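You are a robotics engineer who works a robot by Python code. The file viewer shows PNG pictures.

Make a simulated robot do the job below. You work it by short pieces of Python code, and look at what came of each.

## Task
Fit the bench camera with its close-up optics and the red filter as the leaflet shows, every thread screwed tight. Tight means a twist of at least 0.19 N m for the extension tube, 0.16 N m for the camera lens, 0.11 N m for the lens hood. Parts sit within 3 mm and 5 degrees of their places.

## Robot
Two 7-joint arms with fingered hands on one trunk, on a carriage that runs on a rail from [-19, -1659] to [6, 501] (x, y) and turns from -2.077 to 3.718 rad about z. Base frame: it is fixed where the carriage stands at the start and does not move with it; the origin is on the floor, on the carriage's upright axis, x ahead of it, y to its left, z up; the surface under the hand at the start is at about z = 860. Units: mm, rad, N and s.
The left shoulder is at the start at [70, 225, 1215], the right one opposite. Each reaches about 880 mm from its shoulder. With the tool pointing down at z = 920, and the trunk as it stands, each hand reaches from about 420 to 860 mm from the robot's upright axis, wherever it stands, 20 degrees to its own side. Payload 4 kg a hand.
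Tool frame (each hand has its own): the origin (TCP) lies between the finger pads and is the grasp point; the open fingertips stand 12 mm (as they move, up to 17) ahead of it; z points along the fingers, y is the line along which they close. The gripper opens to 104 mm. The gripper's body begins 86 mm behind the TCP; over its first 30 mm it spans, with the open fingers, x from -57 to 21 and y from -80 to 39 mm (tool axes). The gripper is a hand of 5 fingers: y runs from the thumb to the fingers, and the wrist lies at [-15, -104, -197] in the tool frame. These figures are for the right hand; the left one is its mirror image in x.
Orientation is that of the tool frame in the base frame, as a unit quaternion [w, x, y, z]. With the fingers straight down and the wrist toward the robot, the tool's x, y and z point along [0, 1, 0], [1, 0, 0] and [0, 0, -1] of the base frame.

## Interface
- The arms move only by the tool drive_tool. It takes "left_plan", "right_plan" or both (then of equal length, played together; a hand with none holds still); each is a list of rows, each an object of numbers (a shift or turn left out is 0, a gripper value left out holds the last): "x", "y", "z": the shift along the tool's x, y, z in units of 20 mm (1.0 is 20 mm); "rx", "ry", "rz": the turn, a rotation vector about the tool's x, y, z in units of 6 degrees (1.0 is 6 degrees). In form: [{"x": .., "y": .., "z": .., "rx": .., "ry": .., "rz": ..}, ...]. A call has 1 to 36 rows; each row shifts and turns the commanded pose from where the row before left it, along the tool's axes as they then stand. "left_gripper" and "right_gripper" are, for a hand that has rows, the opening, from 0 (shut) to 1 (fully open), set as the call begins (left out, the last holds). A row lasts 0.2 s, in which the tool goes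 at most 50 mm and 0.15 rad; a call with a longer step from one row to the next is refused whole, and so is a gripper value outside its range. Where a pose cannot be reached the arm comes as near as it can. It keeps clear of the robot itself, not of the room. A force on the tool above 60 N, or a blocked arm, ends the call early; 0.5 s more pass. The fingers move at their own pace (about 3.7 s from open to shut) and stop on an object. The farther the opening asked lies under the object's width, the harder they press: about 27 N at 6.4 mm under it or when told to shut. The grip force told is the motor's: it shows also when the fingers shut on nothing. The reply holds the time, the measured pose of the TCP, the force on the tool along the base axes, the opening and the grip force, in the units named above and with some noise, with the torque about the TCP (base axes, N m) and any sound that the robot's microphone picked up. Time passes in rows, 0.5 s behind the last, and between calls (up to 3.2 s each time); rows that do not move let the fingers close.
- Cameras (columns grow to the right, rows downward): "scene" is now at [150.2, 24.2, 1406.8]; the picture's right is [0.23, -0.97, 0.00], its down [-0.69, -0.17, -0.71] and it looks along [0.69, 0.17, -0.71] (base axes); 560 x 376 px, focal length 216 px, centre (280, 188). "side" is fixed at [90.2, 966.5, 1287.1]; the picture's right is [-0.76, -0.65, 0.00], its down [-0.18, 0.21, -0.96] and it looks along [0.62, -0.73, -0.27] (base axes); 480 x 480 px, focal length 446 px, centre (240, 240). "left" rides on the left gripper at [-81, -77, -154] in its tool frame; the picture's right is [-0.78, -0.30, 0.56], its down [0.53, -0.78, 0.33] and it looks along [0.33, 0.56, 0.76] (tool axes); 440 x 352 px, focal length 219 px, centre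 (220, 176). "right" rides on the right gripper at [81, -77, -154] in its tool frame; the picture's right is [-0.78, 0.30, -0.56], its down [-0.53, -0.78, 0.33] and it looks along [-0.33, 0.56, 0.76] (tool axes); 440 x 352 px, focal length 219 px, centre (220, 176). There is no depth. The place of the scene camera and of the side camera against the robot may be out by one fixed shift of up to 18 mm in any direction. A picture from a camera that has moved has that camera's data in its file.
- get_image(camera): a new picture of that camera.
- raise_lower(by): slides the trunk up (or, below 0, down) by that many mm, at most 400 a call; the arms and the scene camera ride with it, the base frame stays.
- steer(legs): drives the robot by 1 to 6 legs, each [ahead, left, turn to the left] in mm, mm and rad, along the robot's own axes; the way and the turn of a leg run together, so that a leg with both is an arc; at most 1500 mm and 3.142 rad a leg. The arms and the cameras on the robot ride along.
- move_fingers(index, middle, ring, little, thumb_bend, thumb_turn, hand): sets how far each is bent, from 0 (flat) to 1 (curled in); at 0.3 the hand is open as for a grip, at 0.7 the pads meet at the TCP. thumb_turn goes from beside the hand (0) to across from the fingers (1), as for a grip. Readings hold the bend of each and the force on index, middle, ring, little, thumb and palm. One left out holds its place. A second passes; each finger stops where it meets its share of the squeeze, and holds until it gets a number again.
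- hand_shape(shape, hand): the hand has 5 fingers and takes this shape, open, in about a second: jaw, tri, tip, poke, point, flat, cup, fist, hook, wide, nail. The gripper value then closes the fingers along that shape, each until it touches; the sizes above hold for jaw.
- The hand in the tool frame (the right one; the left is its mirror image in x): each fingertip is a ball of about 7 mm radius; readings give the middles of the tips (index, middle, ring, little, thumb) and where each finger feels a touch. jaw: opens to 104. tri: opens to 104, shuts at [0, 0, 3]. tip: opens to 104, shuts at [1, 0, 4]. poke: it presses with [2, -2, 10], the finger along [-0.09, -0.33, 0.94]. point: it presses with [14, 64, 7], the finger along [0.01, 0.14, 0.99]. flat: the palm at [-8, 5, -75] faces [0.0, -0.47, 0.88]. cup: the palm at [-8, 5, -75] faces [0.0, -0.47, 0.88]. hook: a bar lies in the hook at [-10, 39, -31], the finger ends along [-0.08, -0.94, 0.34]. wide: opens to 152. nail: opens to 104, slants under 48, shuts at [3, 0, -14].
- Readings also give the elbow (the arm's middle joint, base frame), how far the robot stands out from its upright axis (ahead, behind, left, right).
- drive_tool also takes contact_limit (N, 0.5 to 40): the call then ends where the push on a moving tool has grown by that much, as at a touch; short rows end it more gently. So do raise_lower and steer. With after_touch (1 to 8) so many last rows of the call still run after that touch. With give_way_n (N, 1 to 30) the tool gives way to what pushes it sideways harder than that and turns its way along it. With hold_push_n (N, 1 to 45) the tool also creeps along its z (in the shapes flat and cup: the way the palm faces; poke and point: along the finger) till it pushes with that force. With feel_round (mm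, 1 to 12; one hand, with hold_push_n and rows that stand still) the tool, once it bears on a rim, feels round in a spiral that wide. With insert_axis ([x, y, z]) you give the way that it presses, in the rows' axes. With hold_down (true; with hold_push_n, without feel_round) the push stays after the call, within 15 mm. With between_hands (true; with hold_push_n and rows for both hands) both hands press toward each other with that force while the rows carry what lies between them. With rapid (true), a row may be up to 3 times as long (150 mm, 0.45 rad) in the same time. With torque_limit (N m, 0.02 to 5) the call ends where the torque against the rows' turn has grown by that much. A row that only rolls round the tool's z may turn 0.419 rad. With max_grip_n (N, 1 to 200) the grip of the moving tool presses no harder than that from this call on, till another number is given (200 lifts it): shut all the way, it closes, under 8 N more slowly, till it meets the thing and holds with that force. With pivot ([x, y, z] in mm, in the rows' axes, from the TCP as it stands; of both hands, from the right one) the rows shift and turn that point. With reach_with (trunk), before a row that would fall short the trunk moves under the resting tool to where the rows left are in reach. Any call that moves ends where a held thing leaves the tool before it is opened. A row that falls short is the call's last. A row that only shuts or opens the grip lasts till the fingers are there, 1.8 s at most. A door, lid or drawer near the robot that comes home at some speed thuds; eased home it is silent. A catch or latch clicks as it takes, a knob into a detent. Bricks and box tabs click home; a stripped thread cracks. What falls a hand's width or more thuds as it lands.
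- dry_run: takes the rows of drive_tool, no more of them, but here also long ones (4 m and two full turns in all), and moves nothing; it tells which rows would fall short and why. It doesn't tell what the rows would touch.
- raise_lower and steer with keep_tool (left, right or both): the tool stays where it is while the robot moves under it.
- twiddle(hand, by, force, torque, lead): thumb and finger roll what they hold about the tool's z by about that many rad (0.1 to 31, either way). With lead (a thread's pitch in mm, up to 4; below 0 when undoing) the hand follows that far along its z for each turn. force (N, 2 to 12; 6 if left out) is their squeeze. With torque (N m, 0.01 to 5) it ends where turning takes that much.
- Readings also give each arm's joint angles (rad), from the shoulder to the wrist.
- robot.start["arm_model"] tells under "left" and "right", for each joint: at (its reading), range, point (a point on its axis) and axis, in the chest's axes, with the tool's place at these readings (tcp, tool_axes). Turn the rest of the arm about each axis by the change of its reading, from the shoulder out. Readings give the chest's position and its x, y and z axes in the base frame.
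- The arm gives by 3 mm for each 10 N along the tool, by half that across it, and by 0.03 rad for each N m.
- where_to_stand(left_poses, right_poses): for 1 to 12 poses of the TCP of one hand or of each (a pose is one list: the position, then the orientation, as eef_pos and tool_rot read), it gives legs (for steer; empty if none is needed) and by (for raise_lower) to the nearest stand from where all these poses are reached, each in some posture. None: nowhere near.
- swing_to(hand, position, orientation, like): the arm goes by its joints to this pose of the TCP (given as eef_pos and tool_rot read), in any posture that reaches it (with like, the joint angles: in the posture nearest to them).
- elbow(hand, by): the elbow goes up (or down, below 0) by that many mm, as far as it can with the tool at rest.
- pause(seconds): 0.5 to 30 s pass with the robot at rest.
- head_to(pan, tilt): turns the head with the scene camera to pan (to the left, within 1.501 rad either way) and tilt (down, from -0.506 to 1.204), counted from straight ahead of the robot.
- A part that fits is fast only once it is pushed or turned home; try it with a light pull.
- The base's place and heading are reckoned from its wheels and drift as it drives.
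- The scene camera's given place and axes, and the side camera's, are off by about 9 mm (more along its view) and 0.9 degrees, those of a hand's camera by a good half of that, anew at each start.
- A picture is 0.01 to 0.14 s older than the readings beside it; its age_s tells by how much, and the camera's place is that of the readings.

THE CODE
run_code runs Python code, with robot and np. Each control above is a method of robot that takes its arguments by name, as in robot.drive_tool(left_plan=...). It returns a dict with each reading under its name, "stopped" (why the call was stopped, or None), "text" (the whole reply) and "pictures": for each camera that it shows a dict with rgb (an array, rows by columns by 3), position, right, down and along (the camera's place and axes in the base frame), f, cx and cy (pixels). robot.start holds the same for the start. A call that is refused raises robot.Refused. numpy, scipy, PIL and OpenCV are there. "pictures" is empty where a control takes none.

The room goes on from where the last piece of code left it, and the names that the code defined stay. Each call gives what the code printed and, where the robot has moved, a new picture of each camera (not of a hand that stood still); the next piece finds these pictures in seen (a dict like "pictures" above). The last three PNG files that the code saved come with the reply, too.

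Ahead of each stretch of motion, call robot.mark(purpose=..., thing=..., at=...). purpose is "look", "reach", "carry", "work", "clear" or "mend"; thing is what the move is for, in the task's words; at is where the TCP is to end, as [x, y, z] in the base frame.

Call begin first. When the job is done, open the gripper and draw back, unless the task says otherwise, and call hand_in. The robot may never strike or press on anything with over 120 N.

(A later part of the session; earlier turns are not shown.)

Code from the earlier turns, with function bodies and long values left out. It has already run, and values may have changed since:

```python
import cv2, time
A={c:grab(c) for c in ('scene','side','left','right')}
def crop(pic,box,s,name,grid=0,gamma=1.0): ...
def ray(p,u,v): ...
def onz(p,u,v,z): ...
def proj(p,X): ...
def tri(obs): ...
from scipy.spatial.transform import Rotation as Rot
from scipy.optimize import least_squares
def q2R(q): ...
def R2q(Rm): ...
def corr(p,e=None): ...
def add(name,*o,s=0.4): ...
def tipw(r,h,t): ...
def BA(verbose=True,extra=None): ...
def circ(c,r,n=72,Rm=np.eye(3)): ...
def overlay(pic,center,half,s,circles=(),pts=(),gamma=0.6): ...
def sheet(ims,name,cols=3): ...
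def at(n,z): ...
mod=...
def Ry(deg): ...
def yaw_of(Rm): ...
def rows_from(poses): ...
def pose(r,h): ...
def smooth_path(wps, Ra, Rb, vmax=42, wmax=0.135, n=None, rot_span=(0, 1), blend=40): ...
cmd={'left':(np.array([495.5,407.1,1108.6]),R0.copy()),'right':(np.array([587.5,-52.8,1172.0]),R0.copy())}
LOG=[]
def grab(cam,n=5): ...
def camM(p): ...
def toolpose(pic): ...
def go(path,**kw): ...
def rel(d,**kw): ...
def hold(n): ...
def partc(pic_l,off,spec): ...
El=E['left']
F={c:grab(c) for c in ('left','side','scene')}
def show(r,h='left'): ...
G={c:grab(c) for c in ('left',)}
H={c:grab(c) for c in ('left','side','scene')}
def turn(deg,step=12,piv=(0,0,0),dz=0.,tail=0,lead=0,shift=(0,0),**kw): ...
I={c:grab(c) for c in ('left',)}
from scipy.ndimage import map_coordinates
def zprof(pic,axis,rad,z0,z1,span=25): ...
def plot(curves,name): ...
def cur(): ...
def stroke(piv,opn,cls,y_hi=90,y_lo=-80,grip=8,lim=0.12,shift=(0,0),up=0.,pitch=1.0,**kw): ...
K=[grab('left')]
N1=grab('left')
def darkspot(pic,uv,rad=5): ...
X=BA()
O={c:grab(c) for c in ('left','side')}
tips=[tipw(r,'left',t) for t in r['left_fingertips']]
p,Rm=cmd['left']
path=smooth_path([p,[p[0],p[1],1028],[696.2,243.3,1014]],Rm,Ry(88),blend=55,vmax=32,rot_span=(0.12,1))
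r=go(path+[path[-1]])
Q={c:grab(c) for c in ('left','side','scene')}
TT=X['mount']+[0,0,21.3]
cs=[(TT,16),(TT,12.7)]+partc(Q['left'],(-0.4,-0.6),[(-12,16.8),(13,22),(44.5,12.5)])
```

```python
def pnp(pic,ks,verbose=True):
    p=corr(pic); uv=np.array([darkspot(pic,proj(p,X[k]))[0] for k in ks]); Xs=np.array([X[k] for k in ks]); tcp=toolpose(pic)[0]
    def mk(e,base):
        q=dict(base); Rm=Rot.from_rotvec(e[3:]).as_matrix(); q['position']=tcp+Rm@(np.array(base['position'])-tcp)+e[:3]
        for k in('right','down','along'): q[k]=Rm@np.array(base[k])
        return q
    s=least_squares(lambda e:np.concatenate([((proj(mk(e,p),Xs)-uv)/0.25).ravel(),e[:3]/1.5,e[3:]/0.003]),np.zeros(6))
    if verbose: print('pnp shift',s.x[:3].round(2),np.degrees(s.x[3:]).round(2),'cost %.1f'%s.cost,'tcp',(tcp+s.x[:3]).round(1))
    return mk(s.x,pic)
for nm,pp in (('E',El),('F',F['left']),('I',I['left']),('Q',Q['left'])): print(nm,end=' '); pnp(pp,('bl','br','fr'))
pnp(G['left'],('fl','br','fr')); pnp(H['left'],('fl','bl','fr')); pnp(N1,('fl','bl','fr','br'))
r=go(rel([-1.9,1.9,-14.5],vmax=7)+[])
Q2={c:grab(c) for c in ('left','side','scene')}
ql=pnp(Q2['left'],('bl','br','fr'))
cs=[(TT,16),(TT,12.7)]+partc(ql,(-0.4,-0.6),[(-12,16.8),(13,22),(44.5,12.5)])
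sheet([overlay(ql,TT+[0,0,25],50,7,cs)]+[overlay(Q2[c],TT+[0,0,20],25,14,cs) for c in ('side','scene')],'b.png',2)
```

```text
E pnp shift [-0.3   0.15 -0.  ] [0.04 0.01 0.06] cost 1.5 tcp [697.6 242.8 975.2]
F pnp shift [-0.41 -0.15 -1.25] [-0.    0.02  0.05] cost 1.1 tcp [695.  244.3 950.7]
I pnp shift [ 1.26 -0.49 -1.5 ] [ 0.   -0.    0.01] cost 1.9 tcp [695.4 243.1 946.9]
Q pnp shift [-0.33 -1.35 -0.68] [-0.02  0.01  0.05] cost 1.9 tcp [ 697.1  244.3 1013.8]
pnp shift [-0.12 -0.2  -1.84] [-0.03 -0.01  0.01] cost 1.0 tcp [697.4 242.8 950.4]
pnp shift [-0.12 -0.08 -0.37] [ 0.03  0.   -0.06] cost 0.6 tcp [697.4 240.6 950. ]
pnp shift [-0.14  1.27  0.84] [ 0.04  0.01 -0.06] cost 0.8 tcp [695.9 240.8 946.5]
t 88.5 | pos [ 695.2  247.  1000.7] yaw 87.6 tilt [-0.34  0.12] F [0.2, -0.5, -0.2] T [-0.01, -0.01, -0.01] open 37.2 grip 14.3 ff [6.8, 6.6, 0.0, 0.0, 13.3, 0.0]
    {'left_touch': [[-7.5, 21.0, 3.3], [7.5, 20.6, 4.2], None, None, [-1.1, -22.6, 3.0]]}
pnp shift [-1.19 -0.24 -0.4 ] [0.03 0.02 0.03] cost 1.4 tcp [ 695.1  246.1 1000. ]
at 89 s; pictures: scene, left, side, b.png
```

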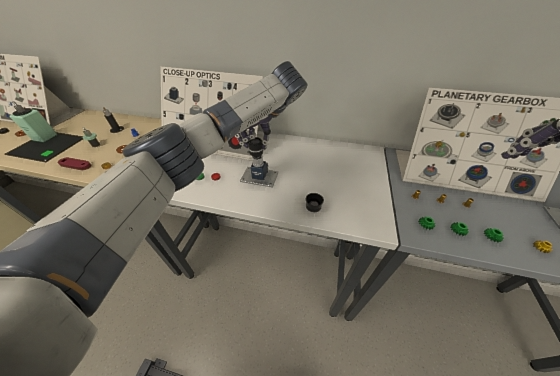

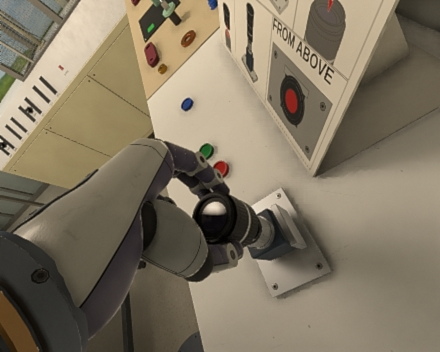

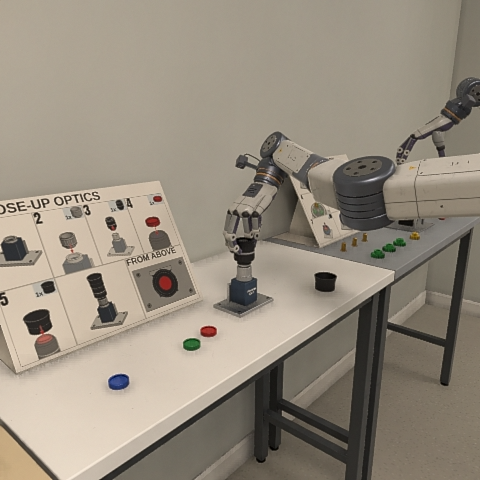

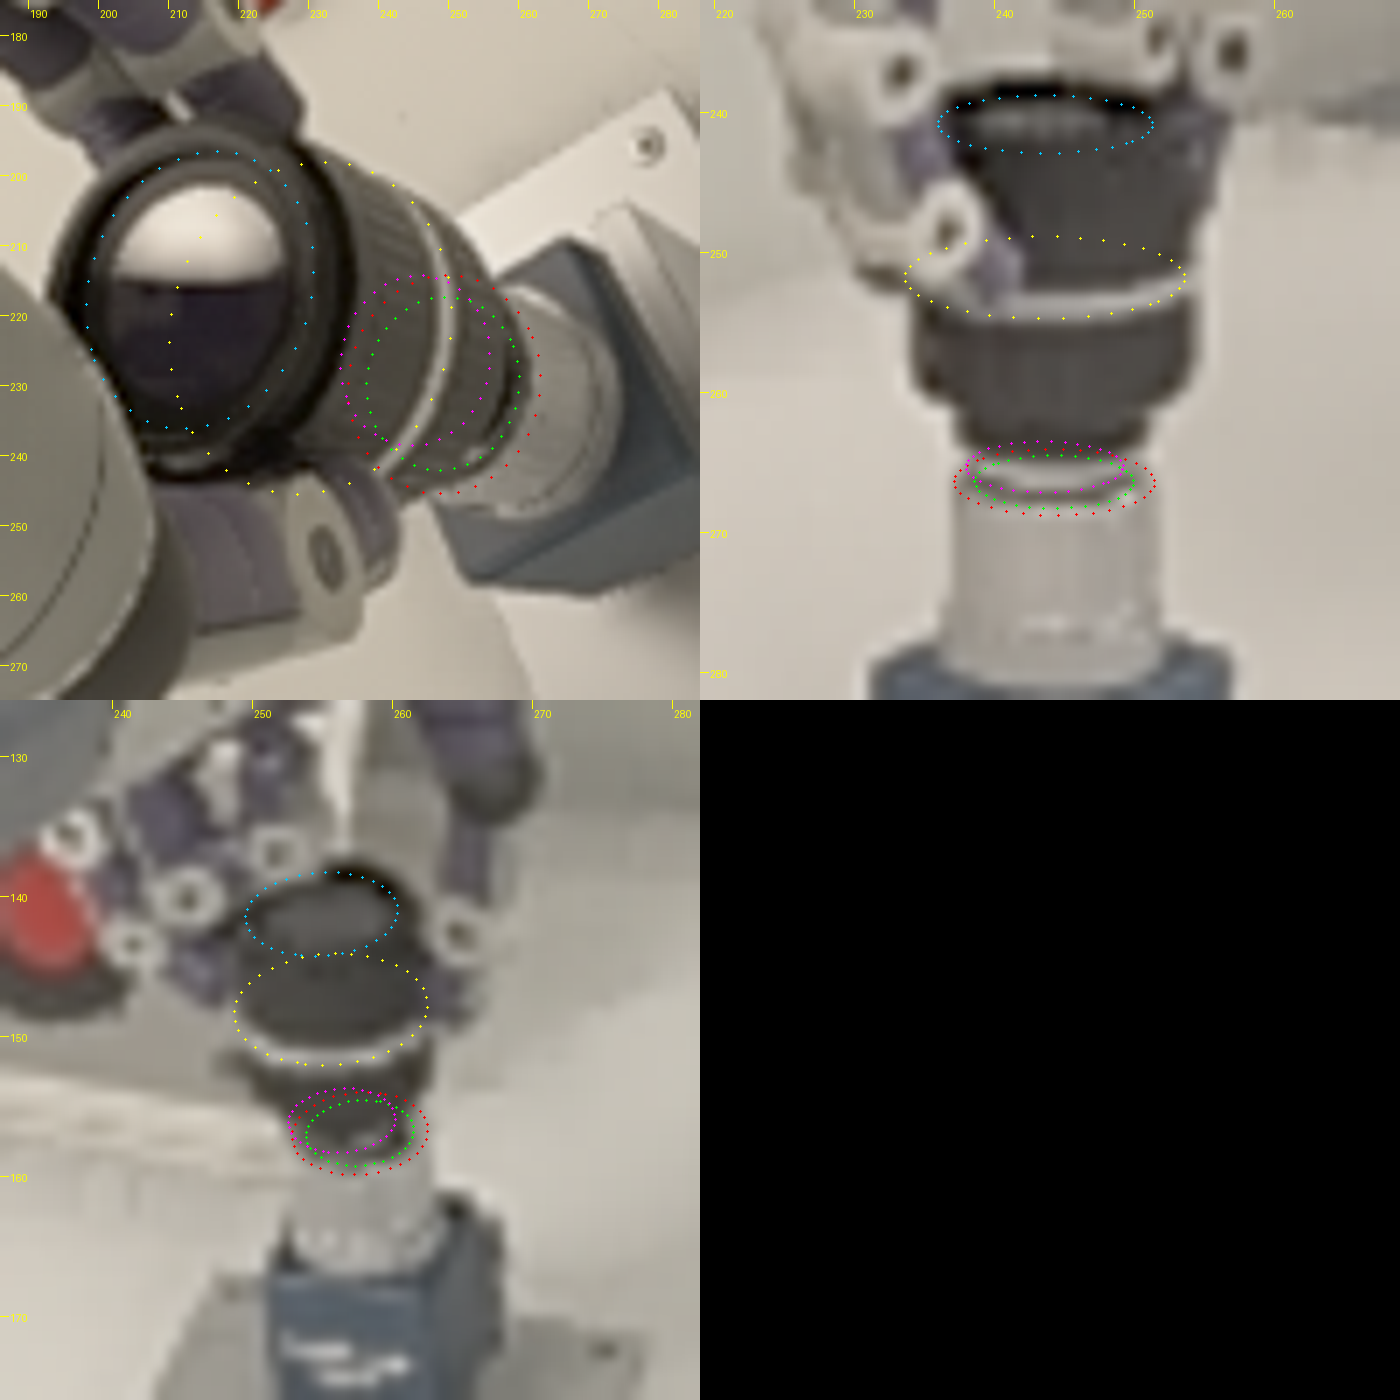

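```python
p,Rm=cmd['left']
d=np.array([0.9,-2.2,0])
path=[(p,Rm),(p+d*0.6+[0,0,-0.6],Rm)]+[(p+d+[0,0,-1.3-0.9*i],Rm) for i in range(12)]
r=go(path,contact_limit=3)
Q3={c:grab(c) for c in ('left','side','scene')}
ql=pnp(Q3['left'],('bl','br','fr'))
cs=[(TT,16),(TT+[0,0,29.5],22),(TT+[0,0,54.5],16.8)]
sheet([overlay(ql,TT+[0,0,25],50,7,cs)]+[overlay(Q3[c],TT+[0,0,20],25,14,cs) for c in ('side','scene')],'b.png',2)
```

```text
t 90.9 | pos [696.1 243.2 996.3] yaw 87.6 tilt [-0.34  0.12] F [0.5, -0.1, -1.8] T [-0.02, -0.02, -0.01] open 37.2 grip 14.3 ff [7.1, 6.5, 0.1, 0.1, 13.3, 0.0]
   STOP stopped in row 10 (left hand): the force on the tool changed by as much as was asked; the commanded pose now lies on the row's line, as far along as the tool got
    {'left_touch': [[-7.5, 21.1, 5.4], [6.6, 21.6, 3.9], None, None, [-1.6, -23.3, 2.9]]}
pnp shift [ 0.26  0.01 -0.57] [ 0.03 -0.01 -0.  ] cost 0.8 tcp [696.  243.7 994.6]
at 91 s; pictures: scene, left, side, b.png
```

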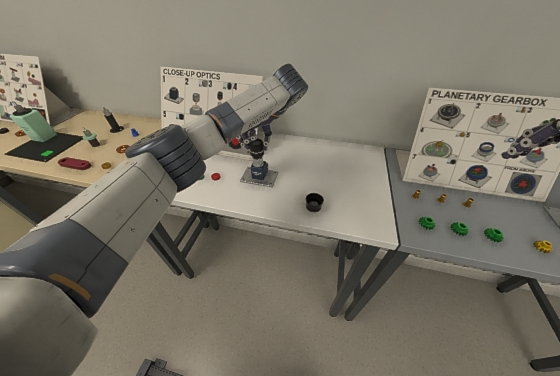

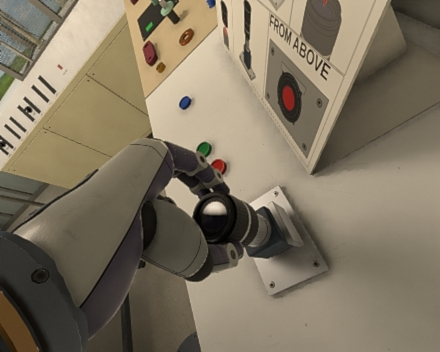

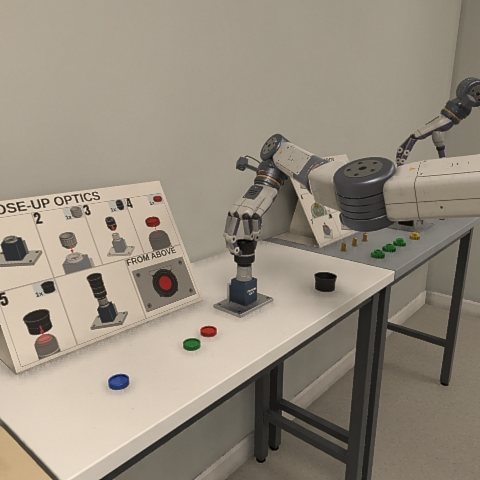

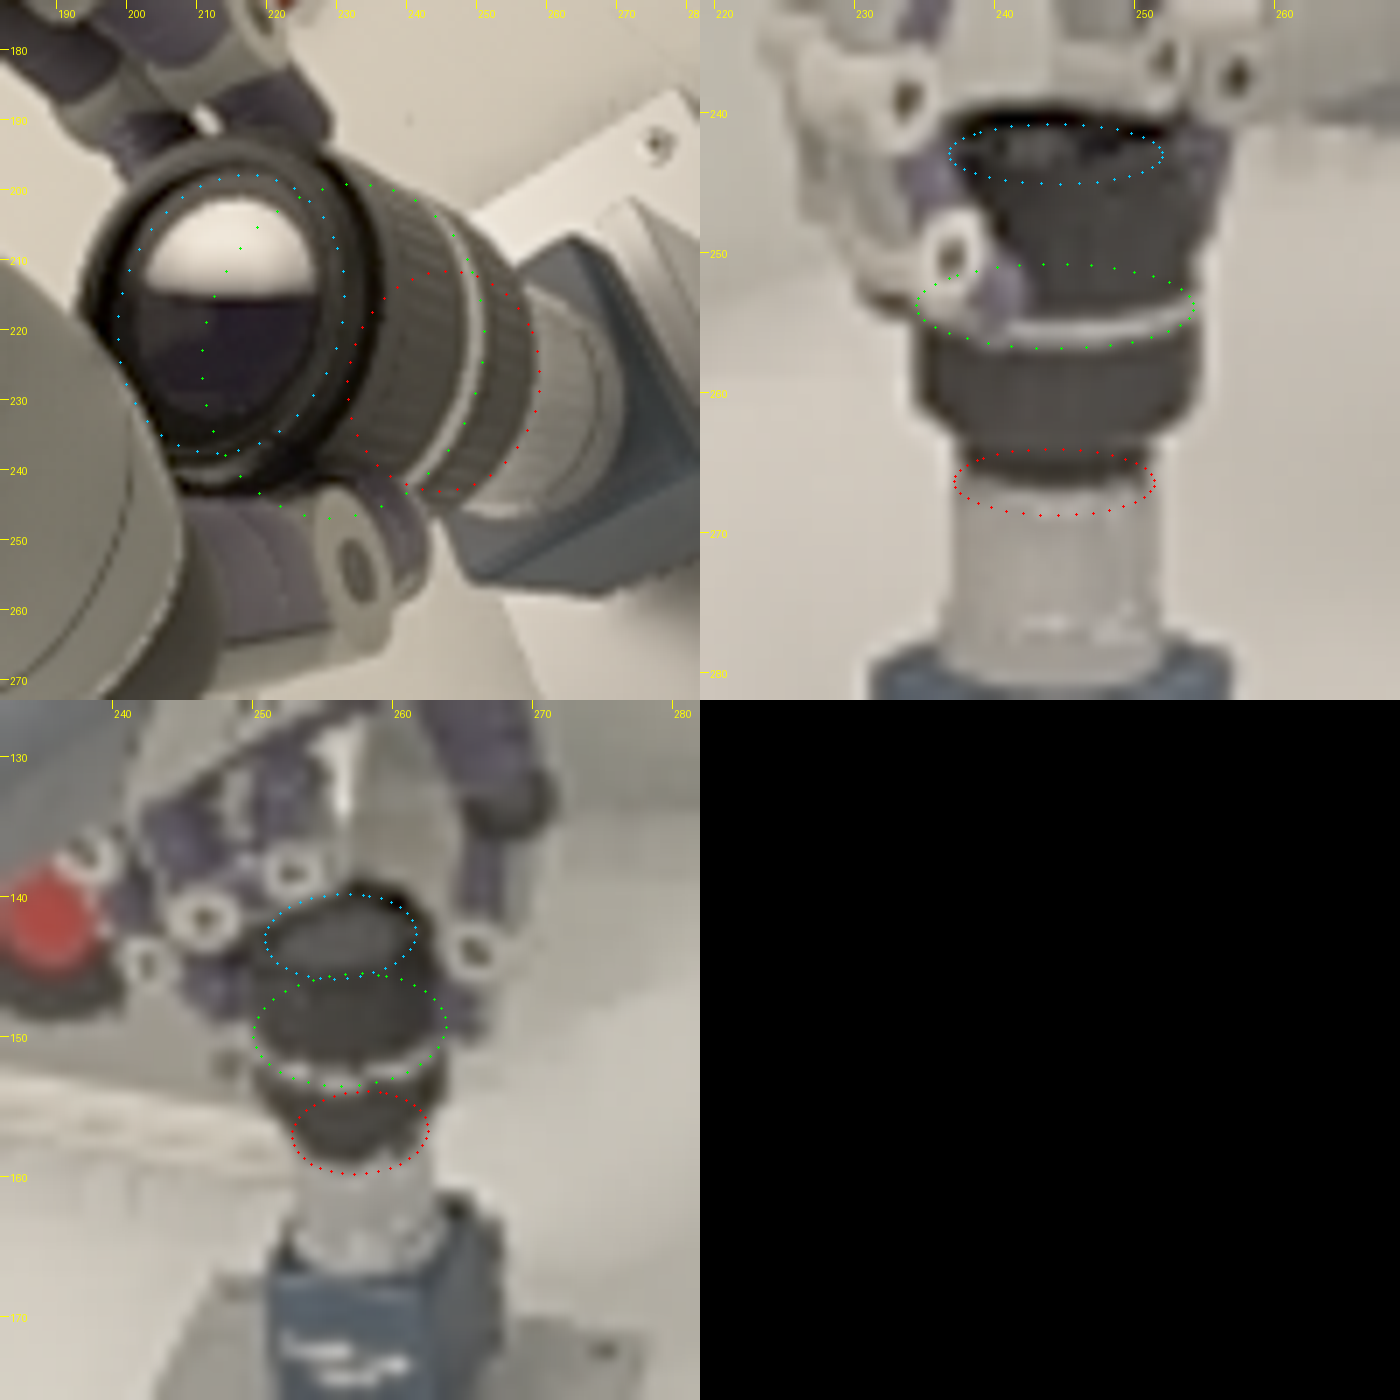

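```python
robot.mark(purpose='work',thing='camera lens',at=[696.3,242,991])
piv=(-0.4,-1.1,0)
r=turn(167,11,piv,lead=4,tail=2,hold_push_n=4,torque_limit=0.14)
U=[{c:grab(c) for c in ('left','side','scene')}]
ql=pnp(U[0]['left'],('fl','bl','fr'))
sheet([overlay(ql,TT+[0,0,25],50,7,cs)]+[overlay(U[0][c],TT+[0,0,20],25,14,cs) for c in ('side','scene')],'b.png',2)
plot([zprof(p['side'],X['mount'],16,940,990,15) for p in (Q3,U[0])],'a.png')
```

```text
t 95.5 | pos [695.4 241.  994.2] yaw -79.1 tilt [-0.23 -0.02] F [-2.0, 1.0, 2.6] T [0.09, 0.01, 0.04] open 38.3 grip 14.1 ff [6.9, 6.6, 0.0, 0.0, 14.0, 0.0]
    {'left_mean force': [-2.93, 1.54, 2.1], 'left_touch': [[-6.9, 20.0, 4.4], [7.9, 20.4, 4.4], None, None, [-0.6, -24.6, 2.9]]}
pnp shift [ 0.52 -0.72  0.19] [-0.02 -0.01 -0.03] cost 0.2 tcp [695.6 240.1 993.9]
at 96 s; pictures: scene, left, side, b.png, a.png
```

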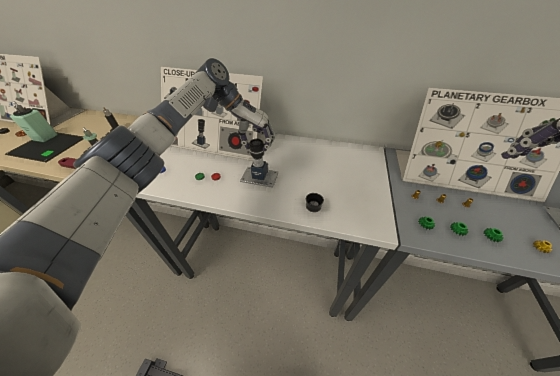

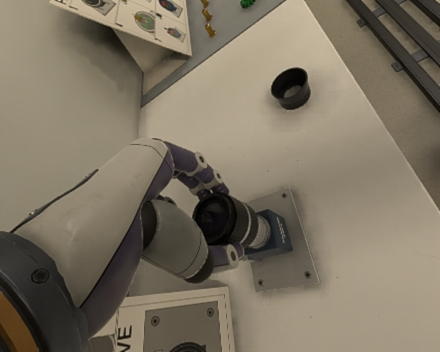

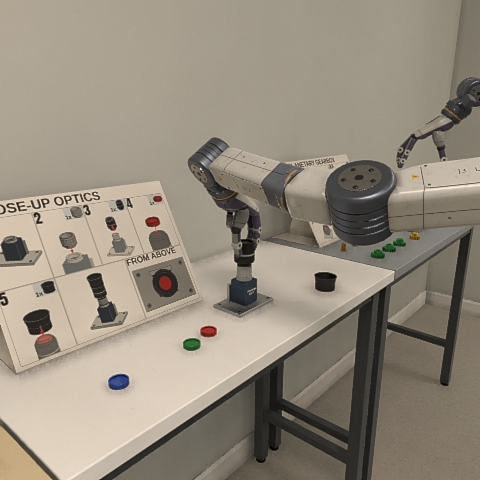

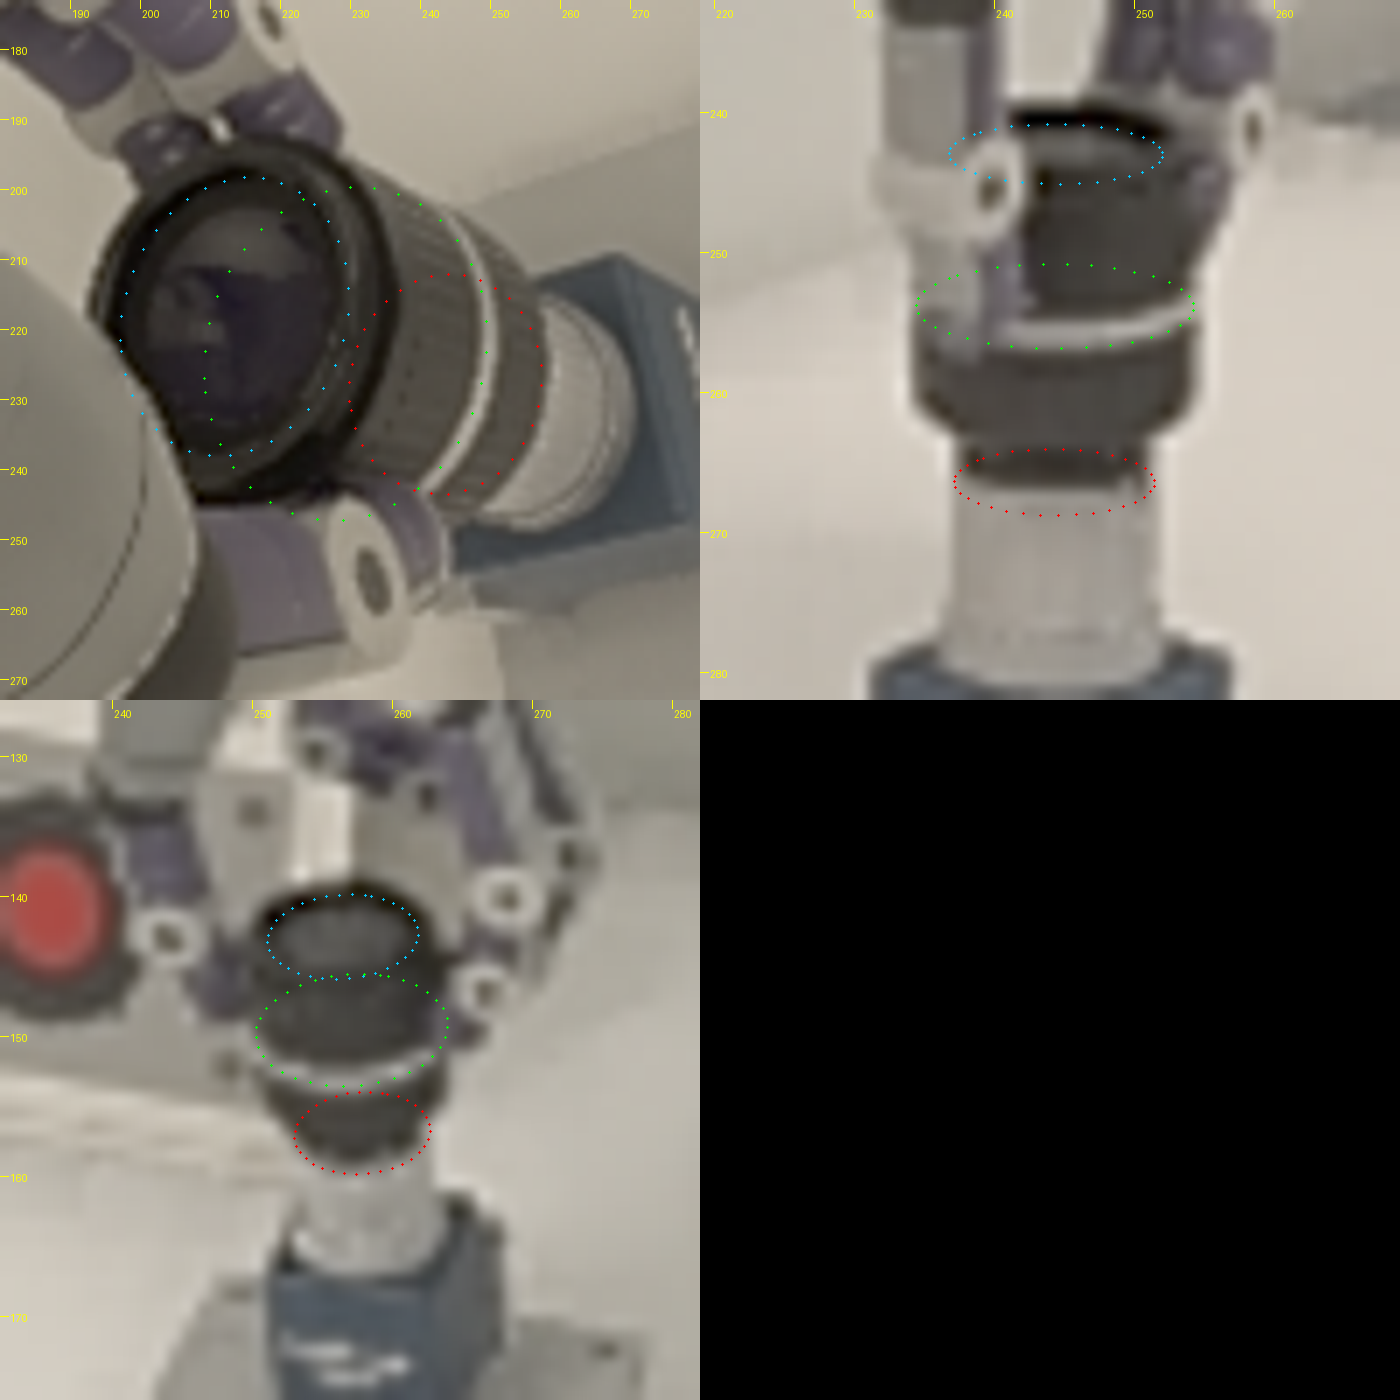

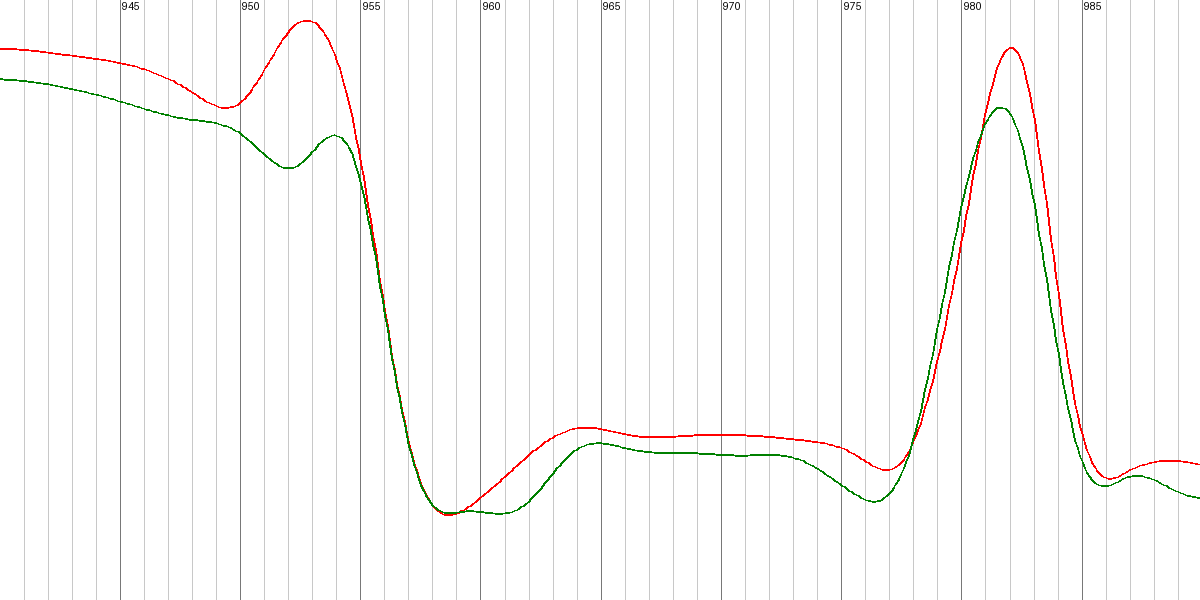

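```python
def ringz(pic,z0=972,z1=990):
    zs,v=zprof(pic,X['mount'],16,z0,z1,15); w=np.clip(v-(v.max()+v.min())/2,0,None); return round(float((zs*w).sum()/w.sum()),2)
print(ringz(Q3['side']),ringz(U[0]['side']))
r=stroke(piv,0.50,0.27,y_hi=88,y_lo=-80,shift=(-0.5,0.3),up=1.5,pitch=0,hold_push_n=3,lim=0.11)
U.append({c:grab(c) for c in ('left','side')}); print(ringz(U[-1]['side']))
if not r['stopped']:
    mf=np.array(r['left_mean force'])
    r=stroke(piv,0.50,0.27,y_hi=88,y_lo=-80,shift=np.clip(mf[:2]*0.15,-.5,.5),up=2.5,pitch=0.9,lim=0.11)
    U.append({c:grab(c) for c in ('left','side')}); print(ringz(U[-1]['side']))
sheet([overlay(u['side'],TT+[0,0,20],25,10,[]) for u in U],'b.png',3)
```

```text
981.92 981.5
t 99.3 | pos [694.7 242.8 992.9] yaw 87.9 tilt [0.   0.23] F [-0.6, -0.4, 0.6] T [-0.02, 0.02, 0.01] open 52.3 grip 0.1 ff [0.0, 0.0, 0.1, 0.2, 0.1, 0.1]
t 103.8 | pos [696.4 243.5 994.1] yaw -80.1 tilt [-0.01  0.11] F [3.1, 2.4, 3.1] T [0.04, -0.01, 0.03] open 40.3 grip 8.0 ff [2.6, 3.2, 0.1, 0.1, 7.5, 0.0]
    {'left_mean force': [0.99, 3.23, 2.85], 'left_touch': [[-7.3, 22.2, 4.3], [7.5, 22.1, 3.3], None, None, [-0.3, -22.9, 2.7]]}
980.96
t 107.9 | pos [694.6 244.3 994.2] yaw 88.4 tilt [-0.11  0.23] F [0.6, 0.2, 0.0] T [-0.01, 0.02, 0.02] open 52.6 grip 0.1 ff [0.1, 0.0, 0.0, 0.0, 0.0, 0.0]
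t 111.8 | pos [696.2 242.4 994. ] yaw -80.5 tilt [-0.1  -0.12] F [1.7, 1.9, -0.4] T [-0.05, -0.01, 0.03] open 38.5 grip 8.7 ff [3.1, 3.5, 0.1, 0.0, 7.5, 0.0]
    {'left_mean force': [1.03, 2.95, 0.58], 'left_touch': [[-6.8, 21.5, 3.5], [7.4, 20.6, 3.3], None, None, [0.9, -24.3, 3.5]]}
980.46
at 112 s; pictures: scene, side, b.png
```

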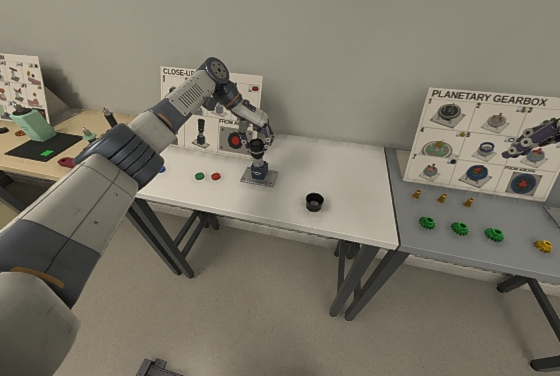

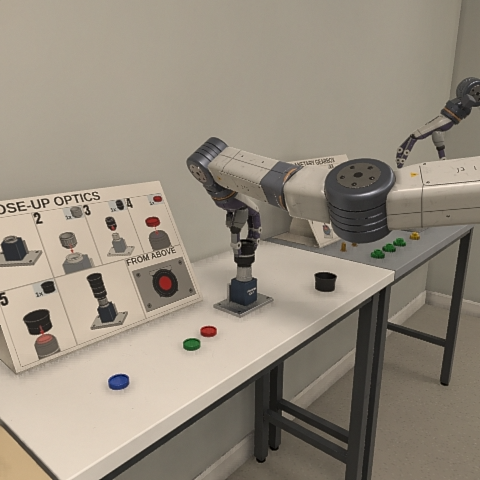

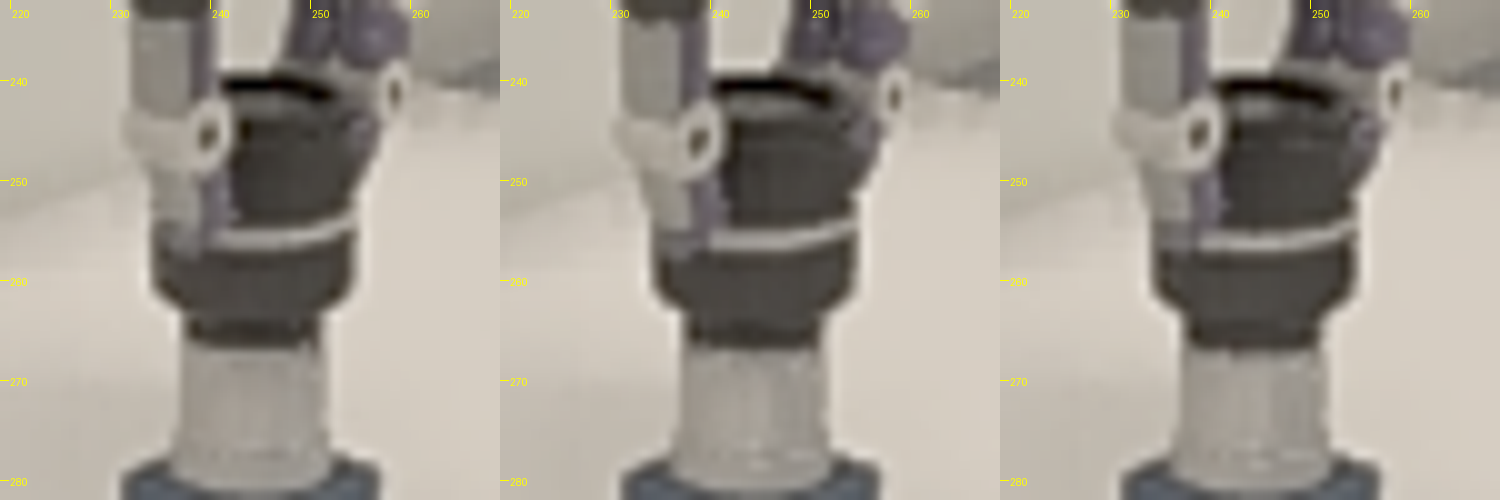

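```python
for i in range(6):
    mf=np.array(r['left_mean force'])
    r=stroke(piv,0.50,0.27,y_hi=88,y_lo=-80,shift=np.clip((mf[:2]-[0,1.2])*0.12,-.4,.4),up=0,pitch=1.0,lim=0.11)
    U.append({c:grab(c,3) for c in ('side',)}); print(ringz(U[-1]['side']))
    if r['stopped'] or r['left_torque'][2]>0.09: break
sheet([overlay(u['side'],TT+[0,0,20],25,10,[]) for u in U[-3:]],'b.png',3)
```

```text
t 115.0 | pos [694.5 244.9 993.9] yaw 88.3 tilt [0.01 0.34] F [0.1, 0.0, 1.0] T [0.02, -0.05, 0.03] open 52.2 grip 0.1 ff [0.1, 0.1, 0.0, 0.0, 0.0, 0.1]
t 118.8 | pos [695.4 242.9 994. ] yaw -80.0 tilt [-0.09 -0.24] F [1.6, 2.7, -0.7] T [0.0, 0.0, 0.04] open 40.5 grip 7.7 ff [3.1, 2.9, 0.1, 0.0, 7.4, 0.0]
    {'left_mean force': [0.87, 3.12, 0.56], 'left_touch': [[-6.7, 22.4, 3.0], [7.0, 20.7, 4.3], None, None, [0.7, -22.8, 3.2]]}
980.29
t 122.0 | pos [695.  244.2 994.2] yaw 87.8 tilt [0.12 0.11] F [0.6, 0.8, 0.1] T [-0.01, 0.01, 0.0] open 51.9 grip 0.0 ff [0.0, 0.0, 0.0, 0.0, 0.0, 0.1]
t 126.1 | pos [695.6 242.6 993.6] yaw -80.0 tilt [ 0.01 -0.11] F [1.9, 3.4, 0.0] T [0.0, 0.0, 0.04] open 40.5 grip 8.1 ff [3.0, 2.5, 0.0, 0.0, 7.9, 0.0]
    {'left_mean force': [1.54, 3.74, -0.36], 'left_touch': [[-6.4, 21.7, 2.9], [6.9, 22.2, 3.0], None, None, [-0.8, -22.8, 3.6]]}
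979.98
t 129.3 | pos [695.1 243.8 994.6] yaw 88.1 tilt [0.   0.23] F [-0.4, 0.0, 0.0] T [-0.02, 0.02, 0.02] open 51.7 grip 0.1 ff [0.1, 0.1, 0.0, 0.0, 0.1, 0.0]
t 133.2 | pos [694.9 242.5 993.2] yaw -79.9 tilt [ 0.03 -0.34] F [1.5, 2.0, 0.0] T [0.02, 0.0, 0.02] open 40.4 grip 8.2 ff [2.9, 2.7, 0.0, 0.0, 7.5, 0.0]
    {'left_mean force': [0.88, 3.48, -0.34], 'left_touch': [[-7.5, 21.5, 3.8], [6.5, 21.1, 2.7], None, None, [0.9, -23.0, 2.8]]}
979.76
t 136.6 | pos [694.8 244.1 993.1] yaw 88.3 tilt [-0.23  0.23] F [-0.6, -0.8, 0.7] T [0.0, -0.01, 0.01] open 52.0 grip 0.1 ff [0.0, 0.0, 0.0, 0.1, 0.0, 0.0]
t 140.8 | pos [696.4 242.1 994. ] yaw -80.0 tilt [-0.35  0.08] F [0.7, -2.3, -1.2] T [-0.04, -0.03, 0.04] open 37.1 grip 7.9 ff [4.3, 4.1, 0.0, 0.0, 7.2, 0.0]
    {'left_mean force': [0.89, 0.2, -1.16], 'left_touch': [[-8.1, 19.3, 4.2], [7.9, 20.9, 3.7], None, None, [-0.1, -24.4, 3.2]]}
979.24
t 144.0 | pos [694.4 244.4 994.4] yaw 87.9 tilt [0.12 0.34] F [-0.8, -1.0, -0.7] T [-0.01, 0.01, -0.01] open 52.5 grip 0.1 ff [0.0, 0.1, 0.0, 0.0, 0.1, 0.0]
t 146.8 | pos [696.1 239.5 993.7] yaw 2.4 tilt [-0.5   0.48] F [-0.3, -1.6, -0.3] T [0.01, 0.01, -0.04] open 38.3 grip 8.0 ff [3.2, 4.0, 0.1, 0.1, 7.7, 0.0]
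   STOP stopped in row 10 (left hand): the torque grew by the amount asked; the commanded pose is now the measured one
    {'left_touch': [[-7.0, 20.8, 3.8], [8.1, 21.6, 4.2], None, None, [4.0, -22.8, 3.2]]}
979.0
at 147 s; pictures: scene, left, side, b.png
```

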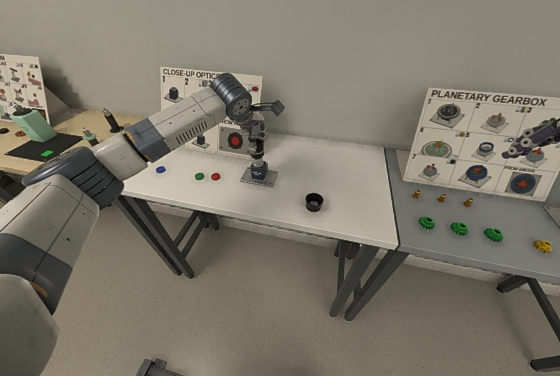

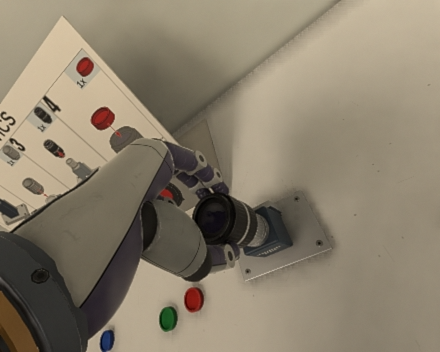

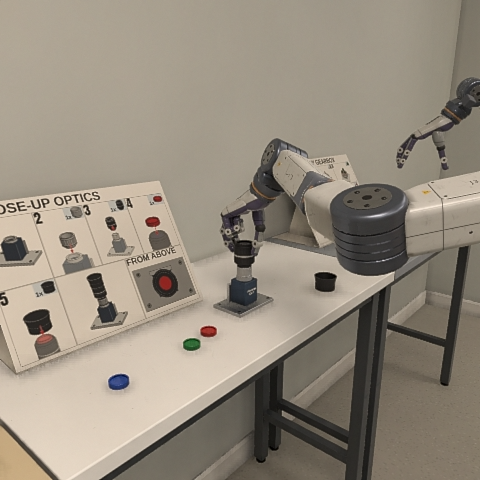

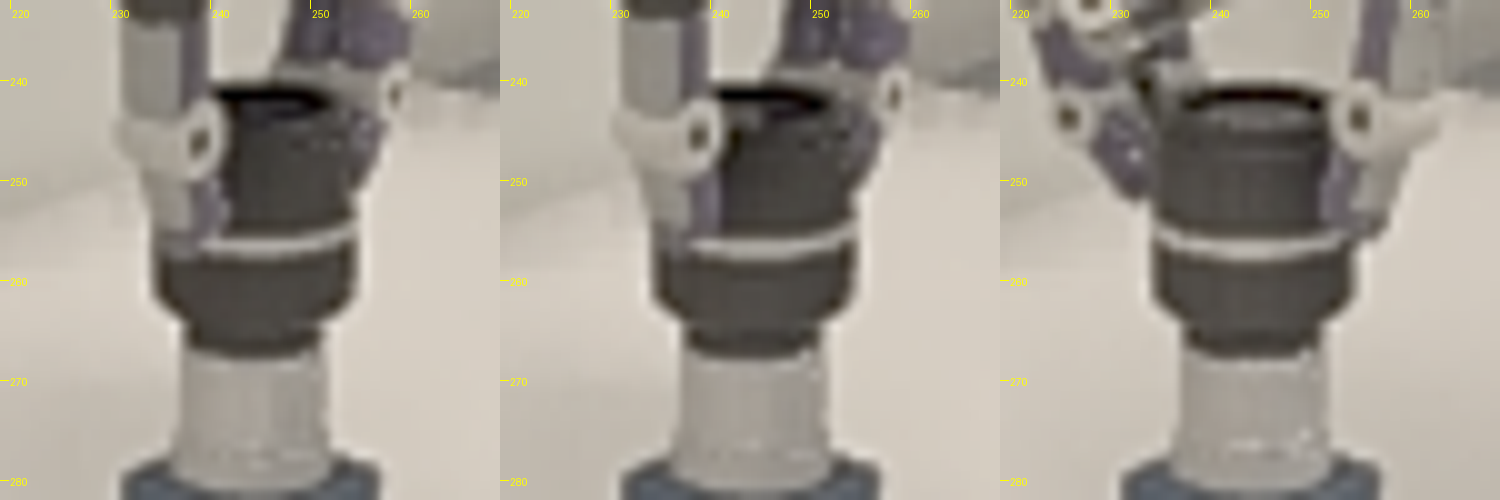

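```python
r=turn(45,1.5,piv,lead=3,tail=2,left_gripper=0.0,max_grip_n=18,torque_limit=0.25)
```

```text
t 149.8 | pos [696.  243.2 994. ] yaw -6.7 tilt [-0.3   0.34] F [-0.1, 0.1, 1.0] T [0.02, 0.0, 0.26] open 35.8 grip 17.9 ff [9.1, 9.6, 0.1, 0.0, 18.2, 0.0]
   STOP stopped in row 11 (left hand): the torque grew by the amount asked; the commanded pose is now the measured one
    {'left_touch': [[-7.1, 22.0, 4.0], [7.6, 20.4, 3.7], None, None, [-1.2, -23.0, 3.0]]}
at 150 s; pictures: scene, left, side
```

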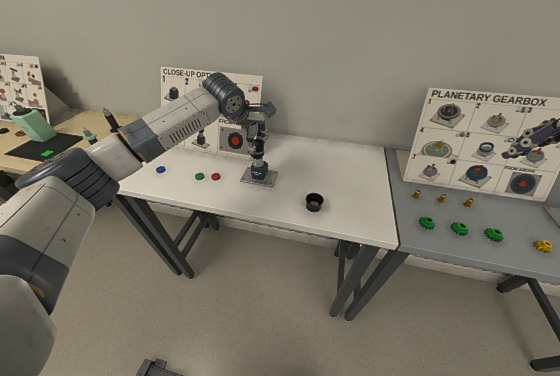

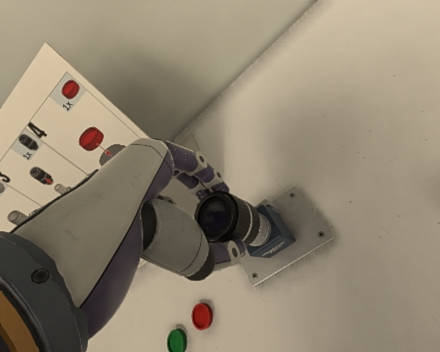

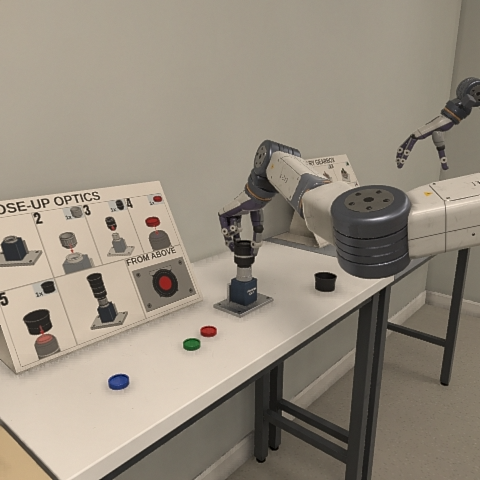

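```python
V={c:grab(c,8) for c in ('left','side','scene')}
vl=pnp(V['left'],('fl','br','fr')); gl=pnp(G['left'],('fl','br','fr')); q3l=pnp(Q3['left'],('bl','br','fr'))
def red_edge(pic,c3,angs=np.arange(0,360,10)):
    a=pic['rgb']; g=a[...,1]; red=(a[...,0]-a[...,1])/(a[...,0]+a[...,1]+1)
    c=proj(corr(pic),c3); out=[]
    for t in np.radians(angs):
        s=np.arange(0,35,0.1); u=c[0]+s*np.cos(t); v=c[1]+s*np.sin(t)
        rr=map_coordinates(red,[v-.5,u-.5],order=1); gg=map_coordinates(g,[v-.5,u-.5],order=3)
        k=np.argmax(rr<0.22); lo,hi=max(k-20,1),min(k+12,len(s)-2); dg=np.gradient(gg); j=lo+np.argmax(dg[lo:hi]); out.append([u[j],v[j]])
    return np.array(out)
from scipy.spatial import ConvexHull
def sil_res(pic,pts,circles):
    uv=np.vstack([proj(corr(pic),circ(*c)) for c in circles]); eq=ConvexHull(uv).equations
    return (pts@eq[:,:2].T+eq[:,2]).max(1)
views=[(p,red_edge(p,X['red'])) for p in (vl,gl,A['left'],A['side'],V['side'])]+[(q3l,red_edge(q3l,X['red'],np.arange(-90,70,10)))]
s=least_squares(lambda x:np.concatenate([sil_res(p,e,[([x[0],x[1],x[2]],x[4]),([x[0],x[1],x[3]],x[4])]) for p,e in views]),[661,395.6,861,868,16],loss='soft_l1',f_scale=0.3,diff_step=1e-5)
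print(s.x.round(2),np.std(s.fun)); RED=s.x
LT_=X['mount']*[1,1,0]+[0,0,1003.3]
cs=[(LT_,16.8),(LT_,20),(LT_-[0,0,5],16.3)]
mod['red']=[([RED[0],RED[1],RED[2]],RED[4]),([RED[0],RED[1],RED[3]],RED[4])]
sheet([overlay(vl,LT_,30,11,cs,gamma=0.4),overlay(vl,LT_,30,11,[],gamma=0.4),overlay(vl,X['red'],22,15,mod['red']),overlay(V['side'],LT_,15,22,cs,gamma=.4)],'a.png',2)
```

```text
pnp shift [-0.89 -0.41 -1.04] [-0.01  0.03 -0.06] cost 0.7 tcp [696.4 242.8 993.6]
pnp shift [-0.12 -0.2  -1.84] [-0.03 -0.01  0.01] cost 1.0 tcp [697.4 242.8 950.4]
pnp shift [ 0.26  0.01 -0.57] [ 0.03 -0.01 -0.  ] cost 0.8 tcp [696.  243.7 994.6]
[660.07 396.22 860.97 868.61  16.19] 0.38942277235277223
at 150 s; pictures: a.png
```

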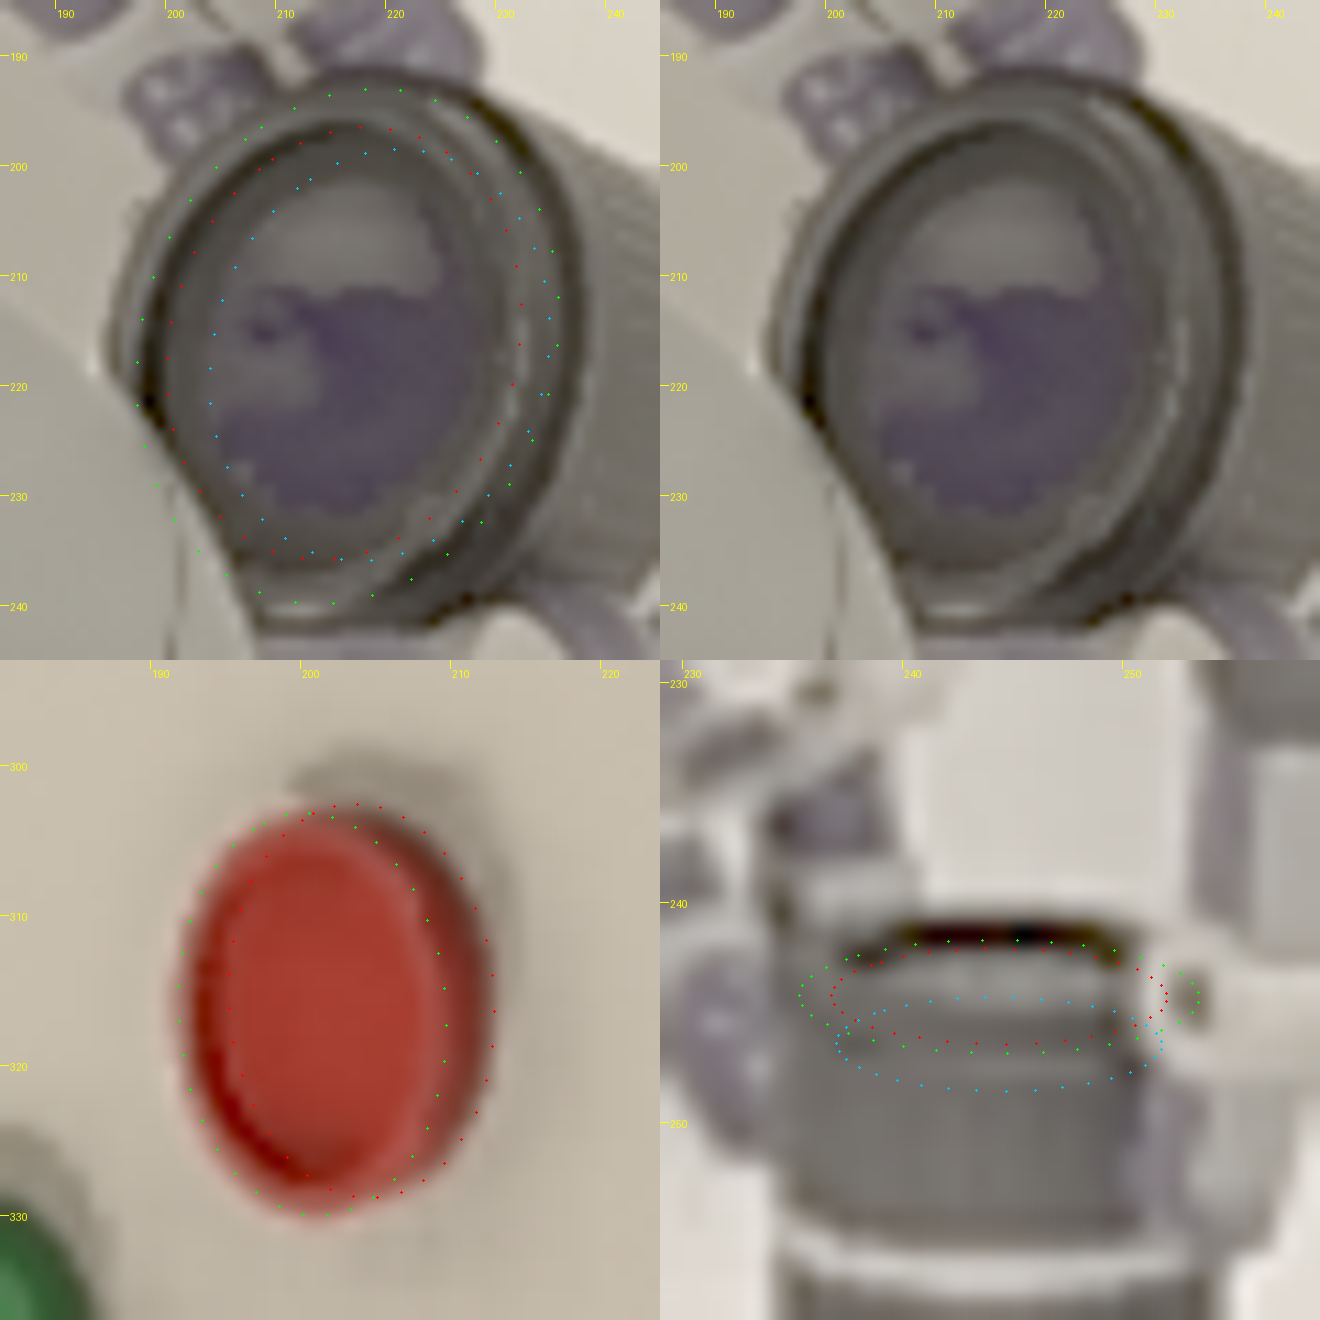

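```python
robot.mark(purpose='clear',thing='camera lens',at=[696,243,1035])
cmd['left']=pose(LOG[-1],'left')
r=go(hold(1),left_gripper=0.56)
robot.mark(purpose='reach',thing='red filter',at=[661,396.6,873])
p,Rm=cmd['left']; p=(p+pose(r,'left')[0])/2
path=smooth_path([p,[p[0],p[1],1048],[661.2,396.6,1035],[661.2,396.6,880]],Rm,Ry(0),blend=40,vmax=36,rot_span=(0.1,0.8))
print(len(path),robot.dry_run(left_plan=rows_from(path))['text']); print(np.array([a[0] for a in path]).round())
r=go(path+[path[-1]])
W={c:grab(c) for c in ('left','side')}
tips=[tipw(r,'left',t) for t in r['left_fingertips']]; print(r['left_fingertips'],toolpose(W['left'])[0])
sheet([overlay(W['left'],X['red'],50,7,mod['red'],tips),overlay(W['side'],X['red']+[0,0,10],32,11,mod['red'],tips)],'a.png',2)
```

```text
t 151.4 | pos [696.  243.6 993.8] yaw -7.0 tilt [-0.3   0.34] F [-0.1, -0.7, 0.7] T [0.02, -0.02, -0.03] open 59.2 grip 0.1 ff [0.0, 0.0, 0.0, 0.1, 0.1, 0.0]
    {'left_mean force': [-0.09, -0.3, 0.2]}
13 every row is in reach
left fingertips at the last pose, as now bent (base frame): [[698.0, 388.0, 876.0], [699.0, 406.0, 876.0], [654.0, 422.0, 937.0], [654.0, 433.0, 942.0], [625.0, 397.0, 877.0]]
[[ 696.  243.  994.]
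 [ 696.  243. 1004.]
 [ 695.  246. 1027.]
 [ 690.  272. 1045.]
 [ 682.  305. 1043.]
 [ 675.  337. 1040.]
 [ 667.  370. 1036.]
 [ 662.  394. 1014.]
 [ 661.  397.  981.]
 [ 661.  397.  947.]
 [ 661.  397.  914.]
 [ 661.  397.  890.]
 [ 661.  397.  880.]]
t 154.2 | pos [662.2 398.5 878.4] yaw -0.5 tilt [0.16 0.16] F [-0.5, -0.5, -0.1] T [0.05, 0.01, 0.03] open 59.2 grip 0.0 ff [0.0, 0.0, 0.1, 0.0, 0.0, 0.0]
[[-9.0, 35.7, 3.6], [9.1, 35.5, 3.9], [25.0, -7.1, -56.3], [37.2, -8.2, -61.9], [-0.4, -38.0, 2.8]] [663.07761577 397.50753991 877.70578554]
at 154 s; pictures: scene, left, side, a.png
```

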